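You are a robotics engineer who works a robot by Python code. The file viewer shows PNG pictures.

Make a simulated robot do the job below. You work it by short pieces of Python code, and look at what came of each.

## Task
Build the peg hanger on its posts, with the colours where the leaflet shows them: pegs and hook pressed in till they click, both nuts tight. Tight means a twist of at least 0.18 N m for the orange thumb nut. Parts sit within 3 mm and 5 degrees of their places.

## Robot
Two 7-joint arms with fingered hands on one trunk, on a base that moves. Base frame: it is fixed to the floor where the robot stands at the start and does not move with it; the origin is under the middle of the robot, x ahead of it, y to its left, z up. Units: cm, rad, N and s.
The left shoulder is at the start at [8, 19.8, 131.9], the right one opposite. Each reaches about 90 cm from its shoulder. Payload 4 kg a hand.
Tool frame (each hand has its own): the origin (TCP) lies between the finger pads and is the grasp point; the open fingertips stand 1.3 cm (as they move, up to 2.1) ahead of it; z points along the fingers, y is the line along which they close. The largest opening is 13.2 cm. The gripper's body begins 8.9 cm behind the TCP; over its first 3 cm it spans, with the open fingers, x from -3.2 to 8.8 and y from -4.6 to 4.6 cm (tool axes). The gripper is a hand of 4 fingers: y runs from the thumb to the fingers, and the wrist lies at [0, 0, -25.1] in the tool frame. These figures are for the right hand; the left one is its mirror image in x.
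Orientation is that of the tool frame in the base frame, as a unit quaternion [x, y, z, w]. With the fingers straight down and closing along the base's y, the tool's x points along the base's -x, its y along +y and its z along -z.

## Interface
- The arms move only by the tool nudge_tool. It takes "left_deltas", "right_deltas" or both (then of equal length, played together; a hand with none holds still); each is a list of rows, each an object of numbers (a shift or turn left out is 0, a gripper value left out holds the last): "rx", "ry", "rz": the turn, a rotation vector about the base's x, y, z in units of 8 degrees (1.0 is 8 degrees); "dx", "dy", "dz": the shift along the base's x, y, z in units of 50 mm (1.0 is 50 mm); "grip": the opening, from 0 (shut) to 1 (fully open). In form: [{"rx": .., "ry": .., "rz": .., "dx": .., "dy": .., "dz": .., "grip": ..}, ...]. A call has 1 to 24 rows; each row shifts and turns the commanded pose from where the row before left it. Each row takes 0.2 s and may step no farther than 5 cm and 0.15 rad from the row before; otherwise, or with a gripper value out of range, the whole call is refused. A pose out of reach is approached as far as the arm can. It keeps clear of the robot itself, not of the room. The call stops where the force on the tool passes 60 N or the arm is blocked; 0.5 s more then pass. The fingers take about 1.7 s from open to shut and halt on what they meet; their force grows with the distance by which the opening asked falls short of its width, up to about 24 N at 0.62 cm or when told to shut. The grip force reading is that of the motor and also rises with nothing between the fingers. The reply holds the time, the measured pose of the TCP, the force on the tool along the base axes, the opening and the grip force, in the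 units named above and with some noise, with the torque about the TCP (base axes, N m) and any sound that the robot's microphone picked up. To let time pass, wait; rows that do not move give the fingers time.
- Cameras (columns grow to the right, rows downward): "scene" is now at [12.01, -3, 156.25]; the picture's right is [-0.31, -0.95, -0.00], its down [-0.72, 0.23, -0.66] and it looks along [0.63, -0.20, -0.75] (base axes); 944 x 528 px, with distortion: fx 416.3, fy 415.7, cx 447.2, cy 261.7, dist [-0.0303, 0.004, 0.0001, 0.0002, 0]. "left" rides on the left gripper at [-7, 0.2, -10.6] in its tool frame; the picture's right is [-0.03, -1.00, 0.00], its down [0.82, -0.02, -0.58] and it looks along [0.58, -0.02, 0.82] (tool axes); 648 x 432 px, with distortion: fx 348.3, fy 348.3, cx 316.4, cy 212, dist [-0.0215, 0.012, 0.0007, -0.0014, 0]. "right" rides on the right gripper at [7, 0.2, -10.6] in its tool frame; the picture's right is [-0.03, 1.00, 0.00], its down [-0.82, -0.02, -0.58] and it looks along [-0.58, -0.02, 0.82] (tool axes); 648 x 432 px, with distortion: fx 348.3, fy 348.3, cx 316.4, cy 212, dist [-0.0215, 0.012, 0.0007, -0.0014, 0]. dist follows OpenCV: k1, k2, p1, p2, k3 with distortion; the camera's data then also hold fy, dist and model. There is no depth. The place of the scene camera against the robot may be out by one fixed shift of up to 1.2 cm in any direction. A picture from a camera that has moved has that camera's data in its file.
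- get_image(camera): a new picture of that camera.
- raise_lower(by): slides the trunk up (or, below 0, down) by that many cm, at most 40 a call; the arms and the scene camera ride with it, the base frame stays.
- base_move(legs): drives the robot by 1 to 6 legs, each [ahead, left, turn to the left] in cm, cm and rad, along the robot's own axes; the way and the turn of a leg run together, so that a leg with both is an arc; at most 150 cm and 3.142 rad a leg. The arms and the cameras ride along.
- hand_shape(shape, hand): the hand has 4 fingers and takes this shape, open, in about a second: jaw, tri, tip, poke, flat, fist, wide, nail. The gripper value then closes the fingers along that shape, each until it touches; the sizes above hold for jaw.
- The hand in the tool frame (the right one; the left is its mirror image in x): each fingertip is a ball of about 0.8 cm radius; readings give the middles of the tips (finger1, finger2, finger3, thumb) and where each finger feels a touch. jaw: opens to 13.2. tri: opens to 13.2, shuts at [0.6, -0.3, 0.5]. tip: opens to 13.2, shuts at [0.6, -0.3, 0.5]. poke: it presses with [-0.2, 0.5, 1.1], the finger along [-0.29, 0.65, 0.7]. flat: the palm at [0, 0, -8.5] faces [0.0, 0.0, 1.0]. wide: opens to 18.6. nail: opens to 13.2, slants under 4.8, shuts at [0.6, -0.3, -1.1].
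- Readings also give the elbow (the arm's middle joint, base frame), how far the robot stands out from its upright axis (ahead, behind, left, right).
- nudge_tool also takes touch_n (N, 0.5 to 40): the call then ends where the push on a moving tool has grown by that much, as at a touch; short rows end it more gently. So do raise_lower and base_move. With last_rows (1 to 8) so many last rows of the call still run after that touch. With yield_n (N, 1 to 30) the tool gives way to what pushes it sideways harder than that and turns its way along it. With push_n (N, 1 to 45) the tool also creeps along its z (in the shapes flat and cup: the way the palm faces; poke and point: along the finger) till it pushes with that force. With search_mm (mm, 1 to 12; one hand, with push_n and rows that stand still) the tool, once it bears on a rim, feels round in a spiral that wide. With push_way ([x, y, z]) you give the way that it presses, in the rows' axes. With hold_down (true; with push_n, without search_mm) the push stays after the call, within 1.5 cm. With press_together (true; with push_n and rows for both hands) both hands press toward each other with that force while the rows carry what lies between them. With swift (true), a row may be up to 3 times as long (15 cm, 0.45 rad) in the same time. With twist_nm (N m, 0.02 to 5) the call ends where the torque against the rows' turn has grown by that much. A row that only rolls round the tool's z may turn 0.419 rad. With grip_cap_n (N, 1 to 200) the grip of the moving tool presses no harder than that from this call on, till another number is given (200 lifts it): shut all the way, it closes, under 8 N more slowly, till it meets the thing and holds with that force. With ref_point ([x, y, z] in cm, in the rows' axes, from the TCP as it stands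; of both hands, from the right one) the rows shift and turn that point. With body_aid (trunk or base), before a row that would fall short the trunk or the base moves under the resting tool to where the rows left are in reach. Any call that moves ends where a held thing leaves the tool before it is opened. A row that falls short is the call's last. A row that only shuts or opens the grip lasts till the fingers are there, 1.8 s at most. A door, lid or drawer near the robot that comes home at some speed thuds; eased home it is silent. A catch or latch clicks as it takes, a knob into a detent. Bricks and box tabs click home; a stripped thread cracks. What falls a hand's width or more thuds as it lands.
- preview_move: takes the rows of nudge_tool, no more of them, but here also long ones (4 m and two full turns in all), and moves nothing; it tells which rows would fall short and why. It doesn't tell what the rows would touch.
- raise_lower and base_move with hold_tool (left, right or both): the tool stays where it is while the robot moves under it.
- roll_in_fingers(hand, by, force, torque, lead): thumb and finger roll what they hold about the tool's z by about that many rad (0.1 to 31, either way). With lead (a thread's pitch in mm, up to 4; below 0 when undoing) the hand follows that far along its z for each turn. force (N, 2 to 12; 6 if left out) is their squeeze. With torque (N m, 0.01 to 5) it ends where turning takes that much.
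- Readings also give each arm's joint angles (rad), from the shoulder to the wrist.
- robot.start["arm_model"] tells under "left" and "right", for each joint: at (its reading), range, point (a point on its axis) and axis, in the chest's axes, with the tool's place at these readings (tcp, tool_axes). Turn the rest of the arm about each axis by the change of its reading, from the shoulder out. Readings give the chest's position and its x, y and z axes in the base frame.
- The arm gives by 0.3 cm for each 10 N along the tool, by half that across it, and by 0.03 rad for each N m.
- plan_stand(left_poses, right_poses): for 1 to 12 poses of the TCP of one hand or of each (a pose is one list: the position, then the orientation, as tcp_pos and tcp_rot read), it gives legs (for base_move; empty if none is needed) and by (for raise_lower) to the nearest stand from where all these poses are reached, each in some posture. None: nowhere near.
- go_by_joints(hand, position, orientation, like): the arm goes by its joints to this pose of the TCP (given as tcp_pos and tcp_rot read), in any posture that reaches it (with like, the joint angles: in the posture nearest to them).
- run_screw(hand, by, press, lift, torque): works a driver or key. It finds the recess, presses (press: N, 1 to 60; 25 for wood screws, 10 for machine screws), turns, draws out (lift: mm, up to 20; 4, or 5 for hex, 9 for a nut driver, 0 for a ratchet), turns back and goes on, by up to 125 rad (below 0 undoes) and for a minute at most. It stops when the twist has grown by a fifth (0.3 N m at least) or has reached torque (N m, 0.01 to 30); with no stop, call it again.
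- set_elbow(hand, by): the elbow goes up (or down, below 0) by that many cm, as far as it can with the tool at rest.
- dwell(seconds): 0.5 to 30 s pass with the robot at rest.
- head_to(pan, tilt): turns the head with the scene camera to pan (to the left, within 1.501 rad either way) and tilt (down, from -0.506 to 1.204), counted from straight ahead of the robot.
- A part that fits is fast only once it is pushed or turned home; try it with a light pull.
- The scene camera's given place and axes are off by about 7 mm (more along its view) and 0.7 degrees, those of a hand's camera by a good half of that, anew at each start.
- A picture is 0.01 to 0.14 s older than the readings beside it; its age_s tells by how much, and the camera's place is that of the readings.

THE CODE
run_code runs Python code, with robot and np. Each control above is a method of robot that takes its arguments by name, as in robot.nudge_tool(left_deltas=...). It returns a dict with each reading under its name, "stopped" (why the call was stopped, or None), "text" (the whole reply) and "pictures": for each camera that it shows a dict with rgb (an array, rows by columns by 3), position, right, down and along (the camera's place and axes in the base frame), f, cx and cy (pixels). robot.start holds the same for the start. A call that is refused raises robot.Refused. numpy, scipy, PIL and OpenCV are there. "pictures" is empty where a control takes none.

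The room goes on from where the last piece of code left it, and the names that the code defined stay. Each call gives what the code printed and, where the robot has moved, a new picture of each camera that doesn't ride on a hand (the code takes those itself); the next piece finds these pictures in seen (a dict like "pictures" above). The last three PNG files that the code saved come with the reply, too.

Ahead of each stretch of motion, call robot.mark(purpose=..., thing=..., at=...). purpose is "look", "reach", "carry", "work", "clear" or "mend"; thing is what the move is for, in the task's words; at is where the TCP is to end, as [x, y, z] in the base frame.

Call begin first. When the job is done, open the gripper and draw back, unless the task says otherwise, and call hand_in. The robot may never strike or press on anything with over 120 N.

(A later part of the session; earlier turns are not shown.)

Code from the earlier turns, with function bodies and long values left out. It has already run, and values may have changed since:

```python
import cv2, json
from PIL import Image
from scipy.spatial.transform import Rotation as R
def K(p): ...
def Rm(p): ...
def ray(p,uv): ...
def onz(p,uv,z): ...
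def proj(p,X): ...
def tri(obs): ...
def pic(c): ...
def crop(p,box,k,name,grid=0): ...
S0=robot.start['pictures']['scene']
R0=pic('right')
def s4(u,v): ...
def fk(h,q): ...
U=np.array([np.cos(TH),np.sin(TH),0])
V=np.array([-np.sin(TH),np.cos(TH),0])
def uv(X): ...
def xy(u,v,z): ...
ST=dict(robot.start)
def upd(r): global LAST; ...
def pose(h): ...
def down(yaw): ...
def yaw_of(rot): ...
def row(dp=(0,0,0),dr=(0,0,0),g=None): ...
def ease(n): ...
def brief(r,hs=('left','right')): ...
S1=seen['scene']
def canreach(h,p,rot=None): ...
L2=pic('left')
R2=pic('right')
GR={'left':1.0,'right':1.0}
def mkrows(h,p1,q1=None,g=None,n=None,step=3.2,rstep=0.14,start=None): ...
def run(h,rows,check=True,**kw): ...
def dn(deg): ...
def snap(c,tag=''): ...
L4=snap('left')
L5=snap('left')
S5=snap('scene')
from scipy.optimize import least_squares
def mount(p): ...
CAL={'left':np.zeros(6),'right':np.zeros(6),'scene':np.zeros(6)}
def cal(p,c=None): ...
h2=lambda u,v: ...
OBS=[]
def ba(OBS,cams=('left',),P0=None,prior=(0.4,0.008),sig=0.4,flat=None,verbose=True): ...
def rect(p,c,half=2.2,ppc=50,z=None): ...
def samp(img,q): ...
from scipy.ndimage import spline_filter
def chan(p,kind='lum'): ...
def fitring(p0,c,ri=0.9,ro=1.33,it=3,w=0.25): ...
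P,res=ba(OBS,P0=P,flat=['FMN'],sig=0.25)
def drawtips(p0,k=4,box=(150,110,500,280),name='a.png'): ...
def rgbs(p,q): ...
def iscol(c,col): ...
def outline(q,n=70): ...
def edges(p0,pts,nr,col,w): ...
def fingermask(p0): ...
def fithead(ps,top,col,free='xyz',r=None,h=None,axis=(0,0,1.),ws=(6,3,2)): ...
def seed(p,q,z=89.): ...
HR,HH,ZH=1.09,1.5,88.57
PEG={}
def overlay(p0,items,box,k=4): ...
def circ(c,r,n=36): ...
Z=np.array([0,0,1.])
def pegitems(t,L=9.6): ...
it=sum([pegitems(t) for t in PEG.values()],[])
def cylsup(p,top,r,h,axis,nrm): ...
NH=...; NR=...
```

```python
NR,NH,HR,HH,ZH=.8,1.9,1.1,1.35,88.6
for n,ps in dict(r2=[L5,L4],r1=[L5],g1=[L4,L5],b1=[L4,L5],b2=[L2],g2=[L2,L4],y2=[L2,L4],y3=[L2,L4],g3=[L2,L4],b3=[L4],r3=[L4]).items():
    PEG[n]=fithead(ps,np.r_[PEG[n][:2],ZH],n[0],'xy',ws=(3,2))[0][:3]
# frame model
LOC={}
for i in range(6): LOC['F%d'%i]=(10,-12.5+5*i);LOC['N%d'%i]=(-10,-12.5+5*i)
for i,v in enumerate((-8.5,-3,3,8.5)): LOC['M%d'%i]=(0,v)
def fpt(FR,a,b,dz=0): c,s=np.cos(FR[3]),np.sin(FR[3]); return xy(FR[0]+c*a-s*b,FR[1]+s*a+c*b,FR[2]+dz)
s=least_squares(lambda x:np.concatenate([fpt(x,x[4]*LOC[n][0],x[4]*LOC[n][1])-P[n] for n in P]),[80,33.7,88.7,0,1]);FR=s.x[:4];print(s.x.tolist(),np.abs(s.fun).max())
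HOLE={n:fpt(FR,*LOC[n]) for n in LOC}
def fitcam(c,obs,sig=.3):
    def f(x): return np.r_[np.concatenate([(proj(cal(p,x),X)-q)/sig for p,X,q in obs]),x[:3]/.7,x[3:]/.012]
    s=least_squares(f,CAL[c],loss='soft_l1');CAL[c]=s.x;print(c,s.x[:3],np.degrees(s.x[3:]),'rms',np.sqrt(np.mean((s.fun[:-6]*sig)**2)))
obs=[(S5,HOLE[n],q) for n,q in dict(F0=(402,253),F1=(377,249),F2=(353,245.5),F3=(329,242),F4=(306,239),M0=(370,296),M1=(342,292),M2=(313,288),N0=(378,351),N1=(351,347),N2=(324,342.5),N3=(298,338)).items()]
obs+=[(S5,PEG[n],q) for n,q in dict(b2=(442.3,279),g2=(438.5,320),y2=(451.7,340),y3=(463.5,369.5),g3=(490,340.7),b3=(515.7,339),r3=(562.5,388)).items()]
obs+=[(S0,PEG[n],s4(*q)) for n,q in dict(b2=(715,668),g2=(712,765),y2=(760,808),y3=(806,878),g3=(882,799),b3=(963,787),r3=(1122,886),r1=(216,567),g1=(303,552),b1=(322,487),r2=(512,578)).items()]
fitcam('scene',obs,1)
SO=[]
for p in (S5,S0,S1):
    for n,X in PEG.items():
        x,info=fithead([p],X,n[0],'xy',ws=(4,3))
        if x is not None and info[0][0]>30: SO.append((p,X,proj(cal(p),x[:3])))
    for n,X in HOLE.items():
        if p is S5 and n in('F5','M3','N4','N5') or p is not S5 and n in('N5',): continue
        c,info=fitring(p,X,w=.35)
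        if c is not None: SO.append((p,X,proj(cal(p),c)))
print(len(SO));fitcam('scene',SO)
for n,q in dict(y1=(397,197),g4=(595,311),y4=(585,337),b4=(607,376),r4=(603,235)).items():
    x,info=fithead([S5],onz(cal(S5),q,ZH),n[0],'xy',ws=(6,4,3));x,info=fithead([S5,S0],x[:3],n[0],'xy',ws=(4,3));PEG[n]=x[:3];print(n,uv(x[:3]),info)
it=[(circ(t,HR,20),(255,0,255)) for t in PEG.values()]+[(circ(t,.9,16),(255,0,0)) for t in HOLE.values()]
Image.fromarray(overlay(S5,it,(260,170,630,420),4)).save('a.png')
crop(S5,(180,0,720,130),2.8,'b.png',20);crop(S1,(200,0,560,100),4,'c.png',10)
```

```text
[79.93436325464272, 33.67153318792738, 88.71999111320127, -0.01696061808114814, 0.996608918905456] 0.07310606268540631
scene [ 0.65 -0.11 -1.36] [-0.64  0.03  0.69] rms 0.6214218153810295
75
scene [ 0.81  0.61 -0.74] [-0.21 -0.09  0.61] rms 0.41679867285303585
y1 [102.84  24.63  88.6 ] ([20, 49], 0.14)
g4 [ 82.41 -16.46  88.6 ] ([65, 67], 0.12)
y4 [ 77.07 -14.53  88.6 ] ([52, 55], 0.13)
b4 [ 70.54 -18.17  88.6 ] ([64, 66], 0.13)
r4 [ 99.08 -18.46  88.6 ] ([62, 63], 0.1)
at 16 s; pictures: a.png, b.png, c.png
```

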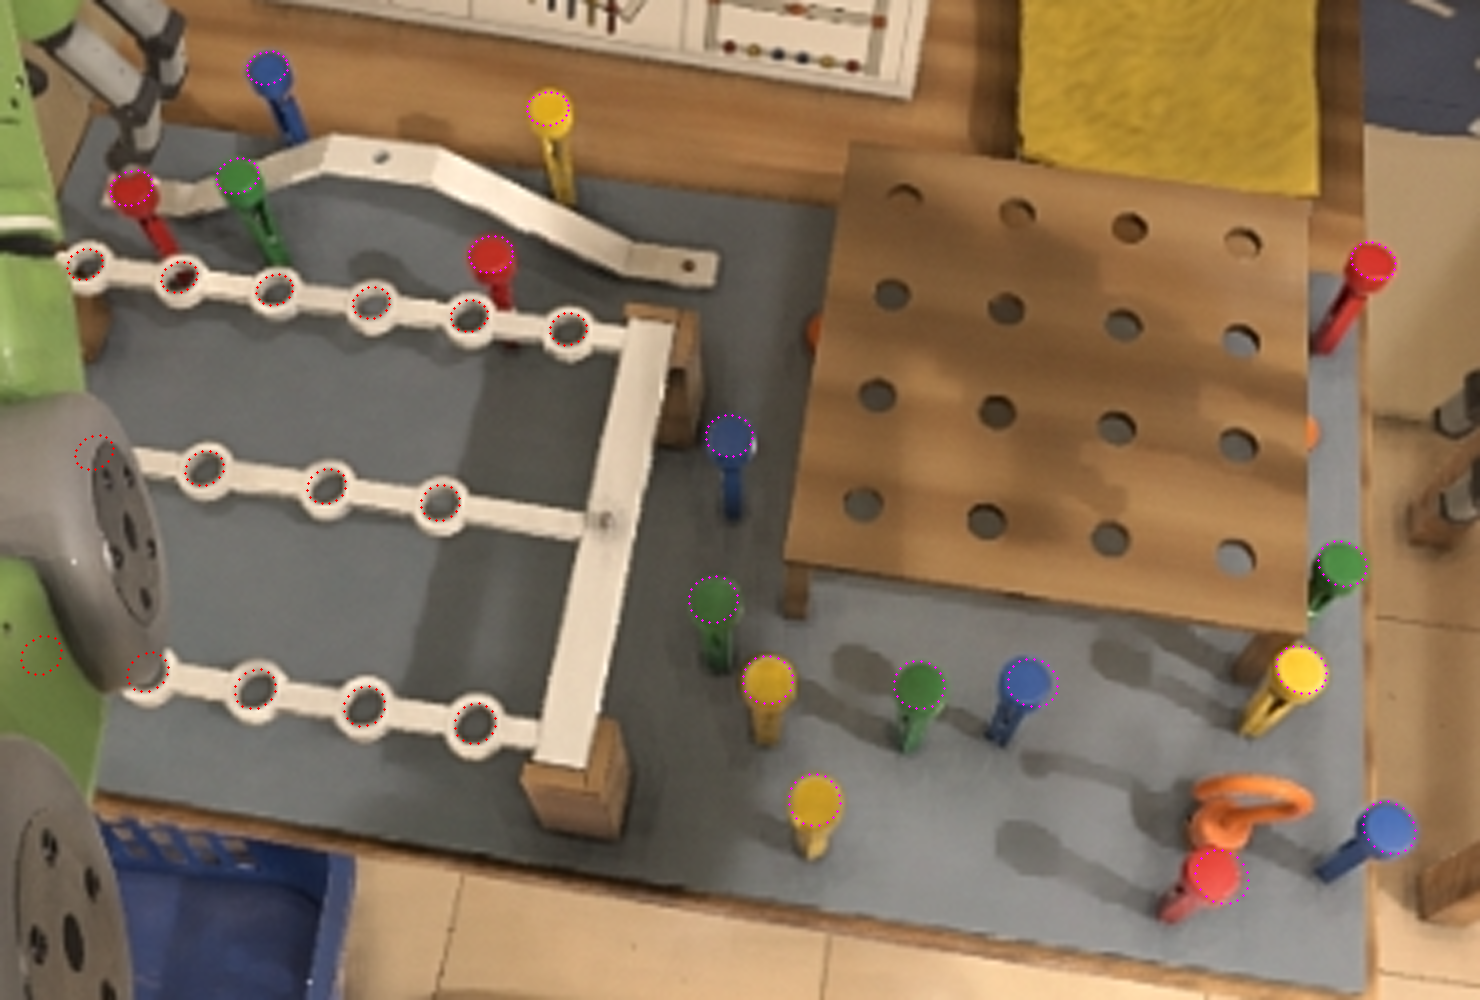

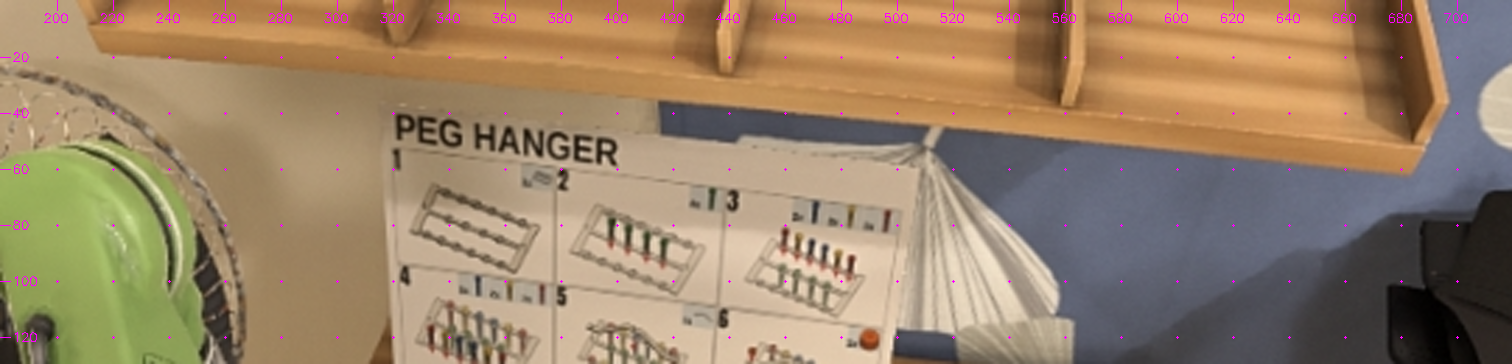

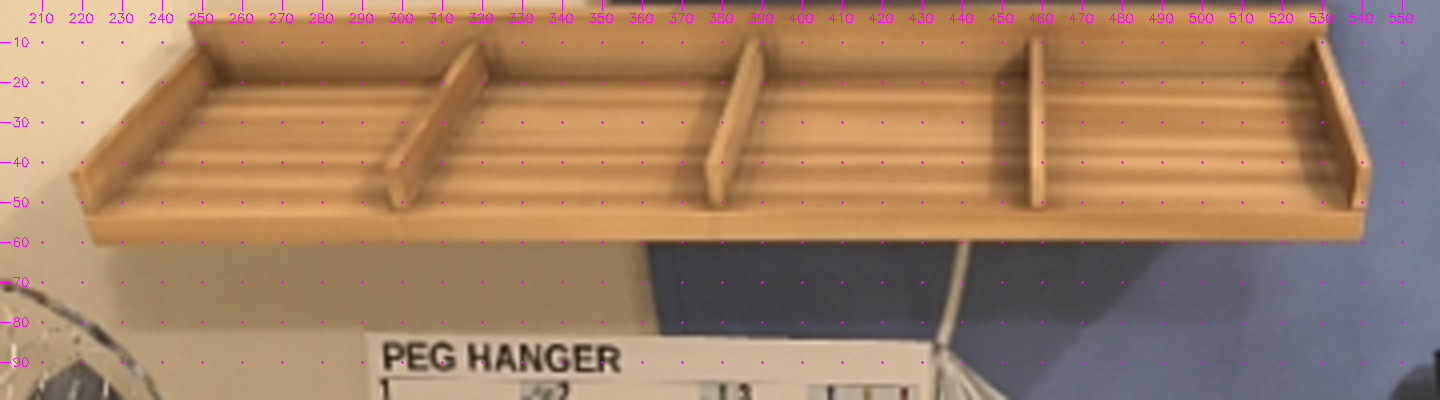

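```python
VIS={id(L2):'b2 g2 y2 y3 g3',id(L4):'g1 r2 b1 b2 g2 y2 y3 g3 b3 r3',id(L5):'r1 r2 g1 b1',id(R2):'g4 y4 r4',id(R0):'g4'}
R0['tcp']=(np.array(robot.start['right_tcp_pos']),R.from_quat(robot.start['right_tcp_rot']));R0['tips']=np.array(robot.start['right_fingertips'])
def collect():
    O=[(p,n,q,.15) for p,n,q in OBS if not(n=='F5')]
    for p in (L2,L4,L5,R2,R0,S5,S0,S1):
        for n in (VIS[id(p)].split() if id(p) in VIS else PEG):
            x,info=fithead([p],PEG[n],n[0],'xy',ws=(8,5,3,2) if p['cam']=='right' else (4,3,2))
            if x is not None and info[0][0]>(30 if p['cam']=='scene' else 20): O.append((p,n,proj(cal(p),x[:3]),.45))
        if p['cam']=='scene':
          for n,X in HOLE.items():
            if p is S5 and n in('F5','M3','N4','N5','N3') or p is not S5 and n in('N5',): continue
            c,info=fitring(p,X,w=.35)
            if c is not None: O.append((p,n,proj(cal(p),c),.35))
    return O
def joint(O):
    global FR,ZH,HOLE
    names=list(PEG);cams=('left','right','scene')
    x0=np.r_[np.concatenate([CAL[c] for c in cams]),FR,ZH,np.concatenate([PEG[n][:2] for n in names])]
    groups={}
    for o in O: groups.setdefault(id(o[0]),[]).append(o)
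    def f(x):
        C={c:x[6*i:6*i+6] for i,c in enumerate(cams)};X={n:fpt(x[18:22],*LOC[n]) for n in LOC};X.update({n:np.r_[x[23+2*i:25+2*i],x[22]] for i,n in enumerate(names)});r=[]
        for g in groups.values():
            p=g[0][0];q=np.atleast_2d(proj(cal(p,C[p['cam']]),[X[o[1]] for o in g]));r.append(((q-np.array([o[2] for o in g]))/np.array([[o[3]] for o in g])).ravel())
        for c in cams: k=1.7 if c=='scene' else 1; r+=[C[c][:3]/(.3*k),C[c][3:]/(.006*k)]
        return np.concatenate(r)
    s=least_squares(f,x0,loss='soft_l1',x_scale='jac');x=s.x;sd=np.sqrt(np.diag(np.linalg.pinv(s.jac.T@s.jac)))
    for i,c in enumerate(cams): CAL[c]=x[6*i:6*i+6];print(c,CAL[c][:3],np.degrees(CAL[c][3:]),'sd',sd[6*i:6*i+3],np.degrees(sd[6*i+3:6*i+6]))
    FR=x[18:22];ZH=x[22];HOLE={n:fpt(FR,*LOC[n]) for n in LOC}
    for i,n in enumerate(names): PEG[n]=np.r_[x[23+2*i:25+2*i],ZH]
    k=0
    for g in groups.values(): e=s.fun[k:k+2*len(g)].reshape(-1,2)*np.array([[o[3]] for o in g]);k+=2*len(g);print(g[0][0]['cam'],len(g),'rms',round(np.sqrt((e**2).mean()),2),end='; ')
    print('\nFR',FR[:3],np.degrees(FR[3]),'ZH',ZH)
JO=collect();joint(JO);JO=collect();joint(JO)
print({n:np.round(uv(t)[:2],2).tolist() for n,t in PEG.items()})
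def T(*ob): X,e=tri([(cal(p),q) for p,q in ob]); return X,e
for n,ob in dict(shelfR=[(S5,(684,60.5)),(S1,(540,59.3))],shelfL=[(S5,(216,17.5)),(S1,(223,60.3))],
 rackNL=[(S5,(456.3,310)),(L2,(435.7,167)),(L4,(275.5,341))],rackNR=[(S5,(586.7,328)),(R2,(456,41.5))],rackFR=[(S5,(587.3,221)),(R2,(407,290))],rackFL=[(S5,(472.5,206)),(S0,s4(790,489))],
 bowhole=[(S5,(355,208.7)),(L4,h2(1056,286)),(S0,s4(418,538))],bowR=[(S5,(431.8,236)),(L5,(13.2,150.7))],stud0=[(L2,h2(681,352)),(L4,(269.7,310))],leafB=[(S5,(488,194)),(S0,s4(848,505))],leafT=[(S5,(506,58)),(S1,(433,86))]).items():
    X,e=T(*ob);print(n,uv(X),e)
```

```text
left [-0.16 -0.47 -0.22] [ 0.12 -0.24 -0.16] sd [0.02 0.09 0.12] [0.05 0.04 0.03]
right [0.2  0.27 0.02] [-0.09  0.02  0.02] sd [0.15 0.19 0.16] [0.26 0.27 0.18]
scene [ 0.77  0.73 -0.6 ] [-0.13 -0.08  0.5 ] sd [0.09 0.1  0.16] [0.09 0.06 0.06]
left 15 rms 0.34; left 20 rms 0.27; left 7 rms 0.48; right 3 rms 0.12; right 1 rms 0.08; scene 26 rms 0.12; scene 31 rms 0.11; scene 31 rms 0.12; 
FR [79.93 33.66 88.62] -0.9972633090580466 ZH 88.5971872364213
left [-0.16 -0.47 -0.22] [ 0.13 -0.24 -0.16] sd [0.02 0.09 0.12] [0.05 0.04 0.03]
right [0.18 0.26 0.01] [-0.12  0.04  0.02] sd [0.15 0.19 0.16] [0.26 0.27 0.18]
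scene [ 0.77  0.73 -0.6 ] [-0.13 -0.08  0.5 ] sd [0.09 0.1  0.16] [0.09 0.06 0.06]
left 15 rms 0.34; left 20 rms 0.28; left 7 rms 0.49; right 3 rms 0.11; right 1 rms 0.07; scene 26 rms 0.13; scene 31 rms 0.11; scene 31 rms 0.12; 
FR [79.93 33.66 88.62] -0.9953513585005765 ZH 88.60043630604282
{'r2': [93.51, 25.8], 'r1': [94.98, 45.16], 'g1': [96.45, 39.88], 'b1': [103.57, 40.26], 'b2': [85.1, 12.3], 'g2': [76.88, 11.81], 'y2': [73.51, 8.89], 'y3': [68.46, 6.17], 'g3': [74.11, 2.19], 'b3': [74.99, -2.4], 'r3': [67.73, -10.73], 'y1': [102.84, 24.64], 'g4': [82.48, -16.43], 'y4': [77.16, -14.45], 'b4': [70.62, -18.12], 'r4': [99.14, -18.4]}
shelfR [113.56 -22.06 118.05] [0.06, 0.06]
shelfL [114.7   55.17 118.2 ] [0.06, 0.06]
rackNL [79.51  8.86 87.72] [0.07, 0.08, 0.11]
rackNR [ 79.05 -14.99  88.04] [0.02, 0.02]
rackFR [102.33 -15.44  88.3 ] [0.05, 0.05]
rackFL [102.64   8.5   88.48] [0.08, 0.08]
bowhole [99.73 33.32 86.9 ] [0.04, 0.01, 0.03]
bowR [99.33 16.85 79.91] [0.02, 0.02]
stud0 [79.71 17.22 90.17] [0.05, 0.05]
leafB [113.65   5.36  78.76] [0.04, 0.04]
leafT [132.05   4.9  102.46] [0.26, 0.26]
at 16 s; pictures: none, as the robot has not moved
```

```python
# exact tool pose from the camera's pose
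ms=[mount(p) for p in (L2,L4,L5)]
MNT={'left':[np.array([-7.0,.22,-10.62]),R.concatenate([m[1] for m in ms]).mean()],'right':[np.array([7.0,.18,-10.58]),mount(R2)[1]]}
MS={'left':ms,'right':[mount(R2),mount(R0)]}
def exact(p):
    m=MNT[p['cam']];q=R.from_matrix(Rm(p))*m[1].inv();return np.array(p['position'])-q.apply(m[0]),q
def intool(p,px,axis,val):
    t,q=exact(p);o,d=ray(cal(p),px);o=q.inv().apply(o-t);d=q.inv().apply(d);return o+d*(val-o[axis])/d[axis]
for p,pts in ((L5,[(368,326),(200,457),(910,352)]),(L4,[(244,334),(98,480),(1032,361)]),(L2,[(167,335),(108,477),(1141,361)])):
    print(p['tips'][0],[intool(p,h2(*q),0,-2.72) for q in pts])
print([intool(L5,h2(*q),0,0.88) for q in [(408,509),(885,519),(985,670)]])
print([intool(L5,h2(*q),0,-2.72) for q in [(315,336),(424,318),(110,490),(283,440)]])
r=robot.dwell if False else None
```

```text
[-1.8   2.97  0.52] [array([-2.72,  4.2 , -1.41]), array([-2.72,  5.04, -4.56]), array([-2.72, -3.66, -1.77])]
[-1.79  5.09  0.49] [array([-2.72,  5.86, -1.74]), array([-2.72,  5.89, -4.98]), array([-2.72, -5.37, -1.93])]
[-1.7   7.41  0.52] [array([-2.72,  6.91, -1.82]), array([-2.72,  5.81, -4.93]), array([-2.72, -7.01, -1.84])]
[array([ 0.88,  4.19, -1.39]), array([ 0.88, -4.26, -1.37]), array([ 0.88, -4.8 , -4.48])]
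[array([-2.72,  4.84, -1.75]), array([-2.72,  3.46, -1.11]), array([-2.72,  5.67, -5.13]), array([-2.72,  4.27, -4.22])]
at 16 s; pictures: none, as the robot has not moved
```

```python
from scipy.spatial import cKDTree
MNT['left'][0]=np.array([-7.0,.2,-10.6]);MNT['right'][0]=np.array([7.0,.2,-10.6])
PX={'left':-1.8,'right':1.8}
ZM=79.4
def disc(c,r,st=.2):
    g=np.arange(-r,r+1e-6,st);A,B=np.meshgrid(g,g);m=A**2+B**2<=r*r
    return np.vstack([np.array(c)+np.outer(A[m],U)+np.outer(B[m],V),circ(c,r,30)])
def fbox(a0,a1,b0,b1,dz,st=.25):
    return np.array([fpt(FR,a,b,dz) for a in np.linspace(a0,a1,int((a1-a0)/st)+2) for b in np.linspace(b0,b1,int((b1-b0)/st)+2)])
def bowz(b): b=abs(b); return 7.0 if b<3 else max(0,7.0*(13.5-b)/10.5)
FRAMEPTS=np.vstack([fbox(a-.62,a+.62,-15.3,15.3,0) for a in(-10,0,10)]+[fbox(-11.3,11.3,b-1.2,b+1.2,0) for b in(-16.5,16.5)]+[np.vstack([circ(h,r) for r in(.9,1.12,1.35)]) for h in HOLE.values()]+[np.vstack([circ(fpt(FR,0,b,dz),.25,8) for dz in np.arange(0,1.7,.3)]) for b in(-16.5,16.5)]+[fbox(a-1.2,a+1.2,b-1.2,b+1.2,0) for a in(-11,11) for b in(-17.3,17.3)])
RACK=np.array([xy(a+(b-8.8)*.017,b-(a-79.5)*.017,88.25) for a in np.linspace(79.5,102.7,80) for b in np.linspace(-15.05,8.9,82)]+[xy(a,b,z) for a,b in((79.6,8.8),(102.6,8.5),(79.2,-15),(102.3,-15.4)) for z in np.arange(79.5,88,.3)])
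BOW0=np.array([xy(99.75+a+b*.024,33.33+b,79.95+bowz(b)) for a in np.linspace(-1.15,1.15,9) for b in np.arange(-18,18.1,.3)])
HOOK0=np.vstack([disc(xy(71.5,-13.2,z),2.7,.4) for z in(86,88,89.5)])
OBST=dict(frame=FRAMEPTS,rack=RACK,bow=BOW0,hook=HOOK0)
for n,t in PEG.items(): OBST[n]=np.vstack([disc(t,HR),circ(t-.6*Z,HR),circ(t-1.3*Z,HR)])
def fingerpts(ty):
    dj=np.array([np.interp(ty,[.8,1.9,2.9,5.1,7.4],[2.7,3.5,4.2,5.86,6.95]),np.interp(ty,[.8,1.9,2.9,5.1,7.4],[-.85,-1.15,-1.4,-1.74,-1.82])])
    mj=np.array([np.interp(ty,[.8,1.9,2.9,5.1,7.4],[4.2,4.65,5.0,5.85,5.8]),np.interp(ty,[.8,2.9,5.1,7.4],[-3.9,-4.5,-4.95,-4.95])]);b=np.array([3.4,-8.6]);tp=np.array([ty,.5])
    o=[np.r_[tp+(dj-tp)*a,.8] for a in np.linspace(0,1,7)]+[np.r_[dj,1.05]]+[np.r_[dj+(mj-dj)*a,.95] for a in np.linspace(.2,1,5)]+[np.r_[mj+(b-mj)*a,1.2] for a in np.linspace(0,1,6)]
    return np.array(o)
def handpts(h,gap,gap2=None):
    o=[]
    for x,g in((PX[h],gap),(-PX[h],gap if gap2 is None else gap2)):
        f=fingerpts(g/2+.8)
        for s in(1,-1): o.append(np.c_[np.full(len(f),x),s*f[:,0],f[:,1],f[:,2]])
    sg=np.sign(PX[h])
    o.append(np.array([[sg*x,y,-9.9,1.0] for x in np.arange(-2.4,4,1) for y in np.arange(-3.6,3.7,1.2)]+[[sg*x,y,-9.9,1.0] for x in np.arange(4,8,1) for y in (-1.5,0,1.5)]))
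    return np.vstack(o)
def tcp_for(h,pt,q): return np.array(pt)-q.apply([PX[h],0,.5])
def clear(h,pt,q,gaps,skip=()):
    best=(99,None);t=tcp_for(h,pt,q)
    for n,O in OBST.items():
        if n in skip or np.linalg.norm(O[:,:2]-t[:2],axis=1).min()>11: continue
        if TREES.get(n,(None,))[0] is not O: TREES[n]=(O,cKDTree(O))
        for g in gaps:
            H=handpts(h,*np.atleast_1d(g));d=(TREES[n][1].query(t+q.apply(H[:,:3]))[0]-H[:,3]).min()
            if d<best[0]: best=(round(float(d),2),n)
    return best
TREES={}
GZ=0.55
def yawtab(h,n,yaws): return ' '.join('%d:%.1f%s'%(y,*[(c[0],str(c[1])[:2]) for c in [clear(h,PEG[n]-GZ*Z,dn(y),[3.5,2.8,(2.2,1.4)],skip=(n,))]][0]) for y in yaws)
for n in ('g1','g2','g3'): print(n,yawtab('left',n,range(90,271,15)))
print('g4',yawtab('right','g4',range(-135,136,15)))
for n in('M3','M2'): print(n,[(y,clear('left',HOLE[n]+(HH-GZ)*Z,dn(y),[(2.2,1.4),3.3])[0]) for y in range(90,271,15)])
```

```text
g1 90:0.3bo 105:0.4bo 120:0.8bo 135:0.4b1 150:0.3bo 165:0.3bo 180:0.5r1 195:0.3r1 210:0.5r1 225:-0.0r1 240:-0.7r1 255:-0.7r1 270:-0.2r1
g2 90:-0.8y2 105:-0.7ra 120:-0.3y2 135:-0.4y2 150:-0.5ra 165:-0.7ra 180:-0.6ra 195:-0.6fr 210:-0.8fr 225:-0.8fr 240:-0.7fr 255:-0.7fr 270:-0.2fr
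g3 90:-0.7b3 105:-0.3b3 120:-0.7b3 135:-0.7b3 150:-0.7b3 165:0.0b3 180:-0.2b3 195:-0.3b3 210:-0.0ra 225:-0.1ra 240:0.2y2 255:0.6ra 270:0.4y3
g4 -135:-0.7ra -120:-0.7ra -105:-0.1ra -90:0.5ra -75:-0.2ra -60:-0.7ra -45:-0.7ra -30:-0.7ra -15:-0.7ra 0:-0.7ra 15:-0.7ra 30:-0.7ra 45:-0.7ra 60:-0.7ra 75:-0.7ra 90:-0.7ra 105:-0.7ra 120:-0.7ra 135:-0.7ra
M3 [(90, 0.17), (105, 0.0), (120, 0.0), (135, 0.02), (150, 0.05), (165, 0.0), (180, 0.01), (195, 0.0), (210, 0.08), (225, 0.01), (240, 0.0), (255, 0.0), (270, 0.17)]
M2 [(90, 0.17), (105, 0.0), (120, 0.0), (135, 0.05), (150, 0.06), (165, 0.0), (180, 0.01), (195, 0.0), (210, 0.08), (225, 0.0), (240, 0.0), (255, 0.0), (270, 0.17)]
at 16 s; pictures: none, as the robot has not moved
```

```python
def ori(h,yaw,tilt): 
    # yaw: where the hand looks (0 = camera on the near side, looking ahead), degrees to the left
    return dn(yaw+(180 if h=='left' else 0))*R.from_euler('y',np.radians(tilt)*(1 if h=='left' else -1))
GAPS=[3.3,2.8,(2.2,1.4)]
def tab(h,n,tilt,yaws=range(-120,121,15),skip=()):
    return ' '.join('%d:%.1f%s'%(y,c[0],str(c[1])[:2]) for y in yaws for c in [clear(h,PEG[n]-GZ*Z,ori(h,y,tilt),GAPS,skip=(n,)+tuple(skip))] if c[0]>0.15)
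for tilt in (15,25,32):
    print('tilt',tilt)
    for n in('g1','g2','g3','g4'): print(' ',n,tab('left',n,tilt))
G=('g1','g2','g3','g4')
for tilt in (25,):
  for n in PEG:
    if n[0]!='g': print(n,tab('left',n,tilt,skip=G))
```

```text
tilt 15
  g1 -120:1.1fr -105:0.8fr -90:0.7fr -75:1.0fr -60:1.5fr -45:1.1b1 -30:1.0b1 -15:0.8r1 0:0.3r1 15:0.3r1 30:0.7r1 45:0.5r1 105:0.6r1
  g2 
  g3 -15:0.3b3 45:0.5b3 60:0.6y2 75:1.0y2 90:1.0ra 105:0.8y3 120:0.8y2
  g4 -90:0.4ra
tilt 25
  g1 -120:1.2r1 -105:0.8fr -90:0.5fr -75:0.8fr -60:1.3fr -45:1.4fr -30:1.3r1 -15:0.5r1 15:0.2r1 30:0.8r1 45:0.8r1 60:0.3r1 75:0.2r1 90:0.6r1 105:1.0r1 120:0.6r1
  g2 -120:0.2y2 -105:0.2y2 -90:0.2y2 -75:0.6y2 15:0.2fr 30:0.2fr 45:0.2fr 60:0.2fr 75:0.2fr 90:0.4y2
  g3 -120:0.2b3 -105:0.2b3 -90:0.2b3 -75:0.4b3 -60:0.2b3 -45:0.2b3 -30:0.2b3 -15:0.6b3 45:0.2b3 60:0.9b3 75:1.2ra 90:0.9ra 105:0.9ra 120:1.1ra
  g4 -90:0.3ra 90:0.5ra
tilt 32
  g1 -120:1.0r1 -105:0.8fr -90:0.5fr -75:0.6fr -60:1.1fr -45:1.4fr -30:1.1r1 -15:0.3r1 15:0.2r1 30:0.8r1 45:1.0fr 60:0.5fr 75:0.5fr 90:1.0r1 105:1.2b1 120:1.0r1
  g2 -120:0.6y2 -105:0.6y2 -90:0.6y2 -75:0.6y2 30:0.6fr 45:0.2ra 60:0.2ra 75:0.6ra 90:0.2y2
  g3 -120:0.6b3 -105:0.6b3 -90:0.7b3 -75:0.8b3 -60:0.6b3 -45:0.6b3 -30:0.6b3 -15:0.8b3 60:0.8b3 75:1.1ra 90:0.9ra 105:0.8ra 120:0.9ra
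  g4 90:0.5ra
r2 -15:0.4fr 0:1.0fr 15:0.5fr
r1 -120:0.3fr -45:0.4fr -30:0.6fr -15:1.1fr 0:1.1fr 15:0.5fr 30:0.5fr 45:0.2fr 105:0.2fr 120:0.2fr
b1 -120:2.4bo -105:2.1bo -90:1.9bo -75:1.9bo -60:1.7bo -45:1.5bo -30:1.6bo -15:1.8bo 0:2.2bo 15:2.8bo 30:3.4bo 45:3.2bo 60:2.9bo 75:2.6bo 90:2.3bo 105:1.9bo 120:1.7bo
b2 -120:0.4fr -105:0.5ra -90:0.5ra -75:0.5ra -60:0.3fr 90:0.2fr
y2 -120:0.3y3 -105:0.4y3 -90:1.0y3 -75:0.9y3 -60:0.3y3 -45:0.2y3 -30:0.7y3 -15:1.5y3 0:2.2ra 15:1.8ra 30:1.6ra 45:1.6ra 60:2.1ra 75:1.3y3 90:0.6y3 105:0.2y3 120:0.4y3
y3 -120:2.2y2 -105:1.3y2 -90:0.6y2 -75:0.2y2 -60:0.4y2 -45:1.0y2 -30:0.9y2 -15:0.4y2 0:0.4y2 15:0.8y2 30:1.2y2 45:0.7y2 60:0.3y2 75:0.4y2 90:1.0y2 105:0.9y2 120:0.3y2
b3 -120:0.5ra -105:0.4ra -90:0.4ra -75:0.6ra -60:0.6ra -45:0.6ra -30:0.6ra -15:0.6ra 0:0.9ra 15:0.6ra 30:0.6ra 45:0.6ra 60:0.7ra 75:0.6ra 90:0.4ra 105:0.4ra 120:0.5ra
r3 
y1 -120:2.6bo -105:2.9bo -90:3.3bo -75:3.5r2 -60:3.8bo -45:4.0bo -30:3.6bo -15:2.9bo 0:2.5bo 15:2.3bo 30:2.2bo 45:2.3bo 60:2.6bo 75:2.5bo 90:2.7bo 105:3.0bo 120:3.0bo
y4 -15:0.5ra 0:0.5ra 15:0.5ra
b4 -120:0.6ho -105:1.5ho -90:1.2ho -75:0.3ho
r4 -120:0.4ra -105:0.9ra -90:1.6ra -75:0.8ra -60:0.4ra 45:0.4ra 60:0.5ra 75:0.5ra 90:0.5ra 105:0.5ra 120:0.5ra
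at 16 s; pictures: none, as the robot has not moved
```

```python
from scipy.spatial.transform import Slerp
CUR={}
def look(h,tag=''):
    p=snap(h,tag); m=mount(p); MS[h].append(m); MNT[h][1]=R.concatenate([x[1] for x in MS[h]]).mean()
    CUR[h]=exact(p); p['tcp']=CUR[h]; return p
def pinch(h): t,q=CUR[h]; return t+q.apply([PX[h],0,.5])
def path(h,wps,vmax=3.6,acc=1.5,rmax=.135,blend=2.0,vend=None):
    # wps: (pinch point, rotation or None, gap or None)
    t0,q0=CUR[h];Pn=[pinch(h)];Q=[q0];Gs=[GR[h]]
    for w in wps:
        Pn.append(np.array(w[0],float));Q.append(Q[-1] if len(w)<2 or w[1] is None else w[1]);Gs.append(Gs[-1] if len(w)<3 or w[2] is None else w[2]/13.2)
    Pn=np.array(Pn);seg=np.array([max(np.linalg.norm(Pn[i+1]-Pn[i]),1e-3,(Q[i+1]*Q[i].inv()).magnitude()*4) for i in range(len(Pn)-1)]);S=np.r_[0,np.cumsum(seg)]
    s=np.linspace(0,S[-1],600);X=np.c_[[np.interp(s,S,Pn[:,k]) for k in range(3)]].T
    lin=lambda x:np.array([np.interp(x,S,Pn[:,k]) for k in range(3)])
    for i in range(1,len(Pn)-1):
        b=min(blend,seg[i-1]/2,seg[i]/2);m=np.abs(s-S[i])<b;a=((s[m]-S[i]+b)/(2*b))[:,None]
        X[m]=(1-a)**2*lin(S[i]-b)+2*a*(1-a)*Pn[i]+a*a*lin(S[i]+b)
    Qs=Slerp(S,R.concatenate(Q))(np.clip(s,0,S[-1]));Tc=X-Qs.apply([PX[h],0,.5]);G=np.interp(s,S,Gs)
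    ds=s[1]-s[0];dl=np.linalg.norm(np.diff(Tc,axis=0),axis=1);dr=(Qs[1:]*Qs[:-1].inv()).magnitude()
    v=ds/np.maximum(np.maximum(dl/vmax,dr/rmax),ds/vmax);sm=(s[1:]+s[:-1])/2
    v=np.minimum(v,np.sqrt(2*acc*sm+.1));v=np.minimum(v,np.sqrt(2*(vend or acc)*(S[-1]-sm)+.05))
    for i in range(1,len(Pn)-1): v=np.minimum(v,np.sqrt(2.2**2+2*acc*np.abs(sm-S[i])))
    tt=np.r_[0,np.cumsum(ds/v)];n=max(int(np.ceil(tt[-1])),1);idx=np.clip(np.searchsorted(tt,np.linspace(0,tt[-1],n+1)),0,599);idx[0]=0;idx[-1]=599
    chg=np.ptp(Gs)>1e-6
    rows=[row(Tc[j]-Tc[i],(Qs[int(j)]*Qs[int(i)].inv()).as_rotvec(),G[j] if chg else None) for i,j in zip(idx[:-1],idx[1:])]
    return rows,(X[idx],Qs[idx],G[idx])
def pathclear(h,tr,skip=(),held=None):
    o=(99,None)
    for X,q,g in zip(*tr):
        c=clear(h,X,q,[max(g*13.2,2.2)],skip=skip)
        if c[0]<o[0]: o=c
    return o
def sound(r): return [l for l in r['text'].split('\n') if any(k in l.lower() for k in('sound','heard','click','touch','stopp','thud','felt'))]
def go(h,wps,skip=(),minclear=0.1,pk={},**kw):
    rows,tr=path(h,wps,**pk);c=pathclear(h,tr,skip)
    if c[0]<minclear: raise RuntimeError('clearance %s'%(c,))
    k=int(np.ceil(len(rows)/24));parts=np.array_split(np.arange(len(rows)),k)
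    if k>1:
        big=path(h,wps,vmax=8,acc=8,rmax=.3)[0];t=robot.preview_move(**{h+'_deltas':big[:24]})['text']
        if 'would fall' in t: raise RuntimeError(t)
    for pa in parts:
        r=run(h,[rows[i] for i in pa],**kw)
        if r['stopped']: break
    p=look(h);e=uv(pinch(h)-wps[-1][0])
    print('go',h,len(rows),'rows; clear',c,'t',r['clock'],'stop',r['stopped'],'pinch',uv(pinch(h)),'err',e,'F',ST[h+'_force'],'gap',ST[h+'_finger_gap'],sound(r))
    return p
look('left');look('right')
q=ori('left',-35,15);g=PEG['g1']-0.5*Z
print(clear('left',g,q,GAPS,skip=('g1',)))
robot.mark(purpose='reach',thing='green peg',at=list(tcp_for('left',g,q)))
p=go('left',[(g+3.0*Z,q,3.5)])
x,info=fithead([p],PEG['g1'],'g','xy',ws=(5,3,2));print(uv(x[:3]),uv(PEG['g1']),info)
Image.fromarray(overlay(p,pegitems(x[:3],9.2),(150,0,500,300),3.5)).save('a.png')
```

```text
(1.04, 'b1')
go left 6 rows; clear (2.09, 'g1') t 17.8 stop None pinch [96.4  39.79 91.19] err [-0.05 -0.09  0.09] F [-0.4, 0.2, -0.3] gap 3.54 []
[96.48 39.93 88.6 ] [96.45 39.88 88.6 ] ([65], 0.45)
at 18 s; pictures: scene, a.png
```

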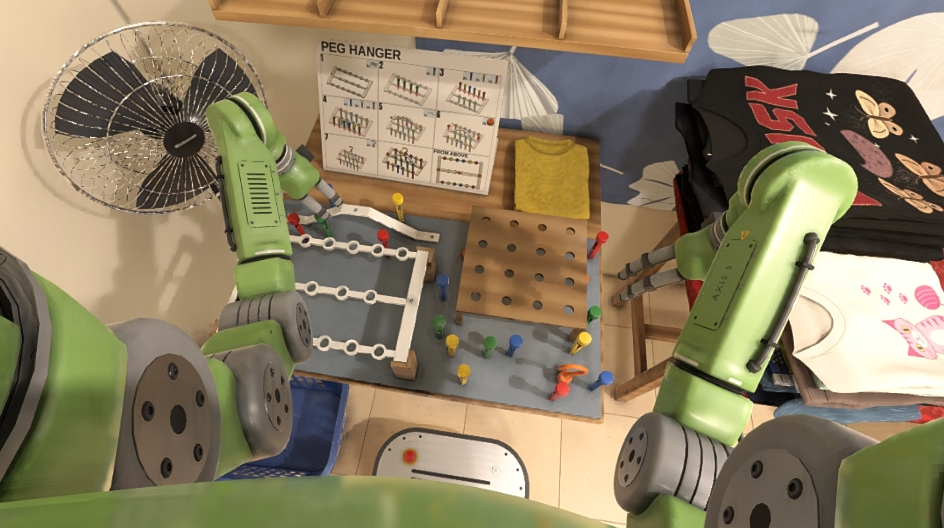

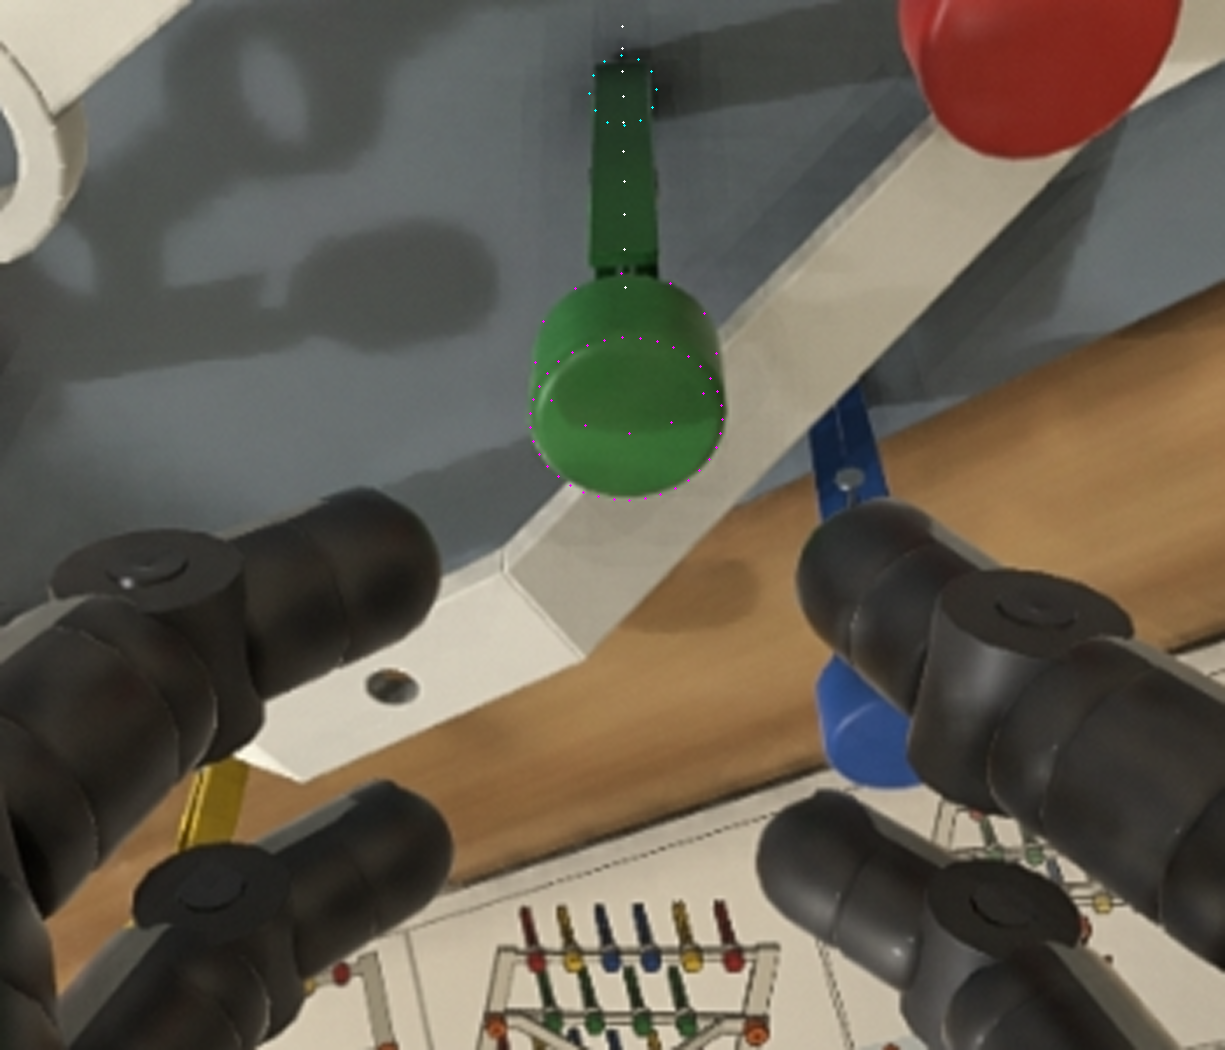

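```python
L6=p
x,info=fithead([L6,L4],PEG['g1'],'g','xyzrh',ws=(3,2));print(uv(x[:3]),x[3:],info)
x,info=fithead([L6],PEG['g1'],'g','xyrh',ws=(3,2));print(uv(x[:3]),x[3:],info)
PEG['g1']=(PEG['g1']+x[:3])/2
g=PEG['g1']-0.55*Z
L7=go('left',[(g,q)],skip=('g1',),pk=dict(vmax=1.5))
Image.fromarray(overlay(L7,pegitems(PEG['g1'],9.2)+[(g[None],(255,255,0))],(200,0,460,260),4.5)).save('a.png')
```

```text
[96.63 39.85 88.37] [1.14 1.4 ] ([65, 61], 0.14)
[96.49 39.94 88.6 ] [1.12 1.36] ([65], 0.08)
go left 3 rows; clear (0.96, 'b1') t 18.8 stop None pinch [96.49 40.01 88.06] err [0.03 0.1  0.01] F [0.3, -0.7, -0.4] gap 3.54 []
at 19 s; pictures: scene, a.png
```

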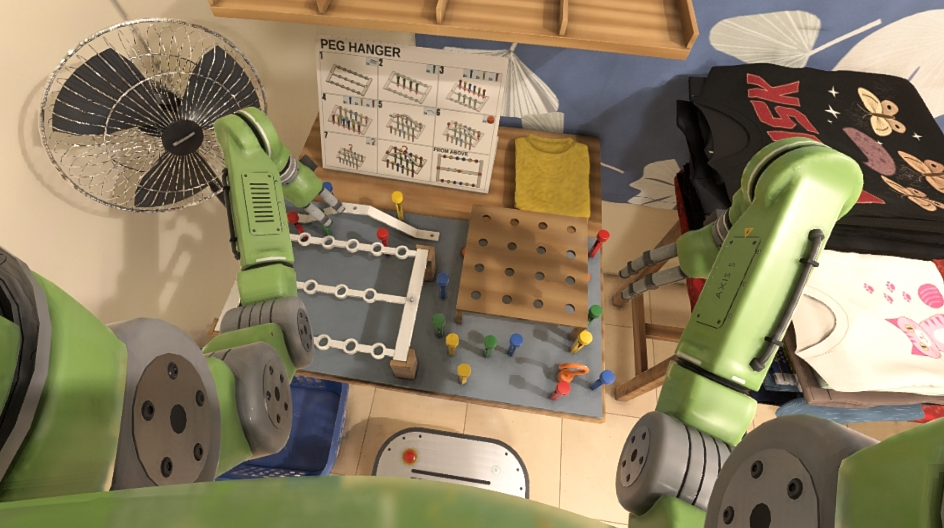

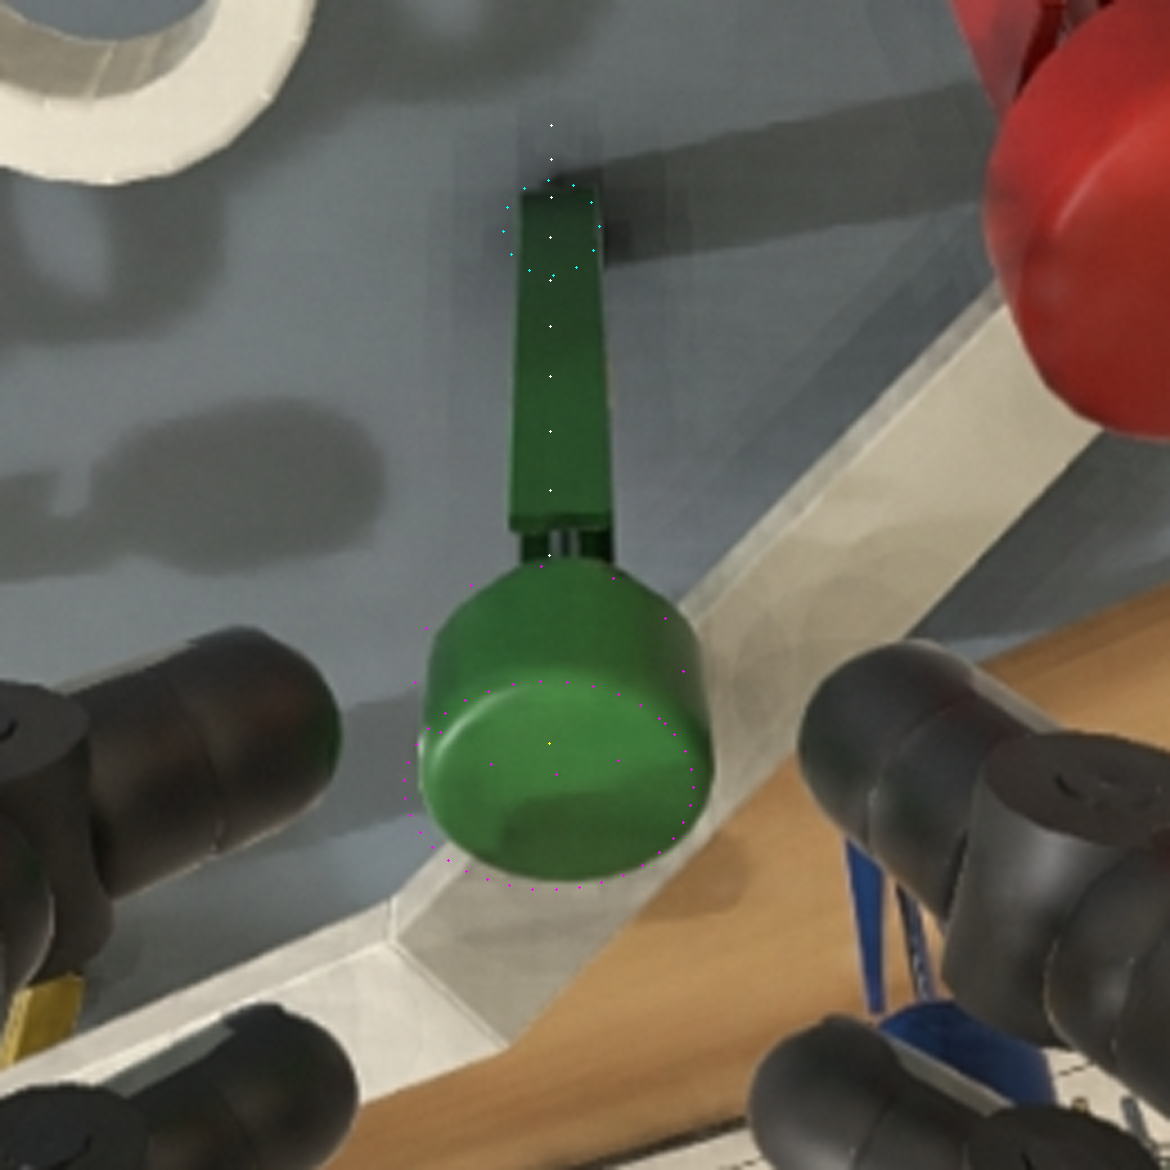

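```python
for i in range(2):
    p=look('left');x,info=fithead([p],PEG['g1'],'g','xy',ws=(6,3,2));print(uv(x[:3]),uv(pinch('left')),p['age_s'],info)
x,info=fithead([L7],PEG['g1'],'g','xy',ws=(6,3,2));print('L7',uv(x[:3]),L7['age_s'])
r=run('left',[row(g=1.4/13.2)],check=False);print(r['text'])
L8=look('left')
x,info=fithead([L8],PEG['g1'],'g','xy',ws=(6,3,2));print(uv(x[:3]),uv(pinch('left')),info)
Image.fromarray(np.hstack([crop(L7,(250,0,400,260),4.5,None),crop(L8,(250,0,400,260),4.5,None)])).save('a.png')
```

```text
[96.53 40.03 88.6 ] [96.5  40.02 88.06] 0.025 ([61], 0.24)
[96.53 40.03 88.6 ] [96.5  40.02 88.06] 0.025 ([61], 0.24)
L7 [96.53 40.04 88.6 ] 0.025
clock: 20.1
left_tcp_pos: [104.98, 6.75, 89.06]
left_tcp_rot: [0.887, -0.443, 0.117, 0.059]
left_force: [0.6, -0.4, 0.5]
left_mean force: [0.18, -0.15, -0.02]
left_ft_torque: [0.02, 0.0, -0.05]
left_finger_gap: 1.82
left_grasp_force: 20.2
left_shape: tri
left_fingertips: [[-1.84, 1.52, 0.42], [1.82, 0.49, 0.05], [1.77, -0.58, 0.09], [-1.79, -1.72, 0.38]]
left_touch: [[-1.78, 0.95, 0.4], -, -, [-1.93, -1.21, 0.44]]
left_joint angles: [0.386, 0.272, 0.211, 1.393, 2.625, 2.14, -0.11]
left_elbow: [70.54, 9.68, 107.72]
right_tcp_pos: [69.86, -48.33, 102.31]
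right_tcp_rot: [0.16, 0.987, 0.0, -0.001]
right_force: [0.4, 0.2, 0.4]
right_mean force: [0.05, 0.05, -0.12]
right_ft_torque: [-0.01, -0.03, 0.01]
right_finger_gap: 13.18
right_grasp_force: 0.0
right_shape: jaw
right_fingertips: [[1.79, 7.44, 0.51], [-1.81, 7.4, 0.53], [-1.77, -7.39, 0.51], [1.78, -7.44, 0.47]]
right_joint angles: [0.316, -0.675, 1.571, 1.169, 1.829, 2.88, -0.058]
right_elbow: [46.9, -31.2, 116.16]
left joints allow a turn about the tool's z of: [2.967, -3.142]
trunk travel left (down, up): [-77.8, 6.2]
robot x, y, heading: [41.1, -7.23, -0.323]
stands out: [60.4, 27.5, 42.6, 38.4]
chest position: [41.84, -7.3, 136.96]
chest axes: [[0.9491, -0.3149, -0.0019], [0.3149, 0.9491, -0.0003], [0.0019, -0.0003, 1.0]]
head pan, tilt: [0.15, 1.08]
[96.66 40.11 88.6 ] [96.48 40.03 88.08] ([38], 0.29)
at 20 s; pictures: scene, a.png
```

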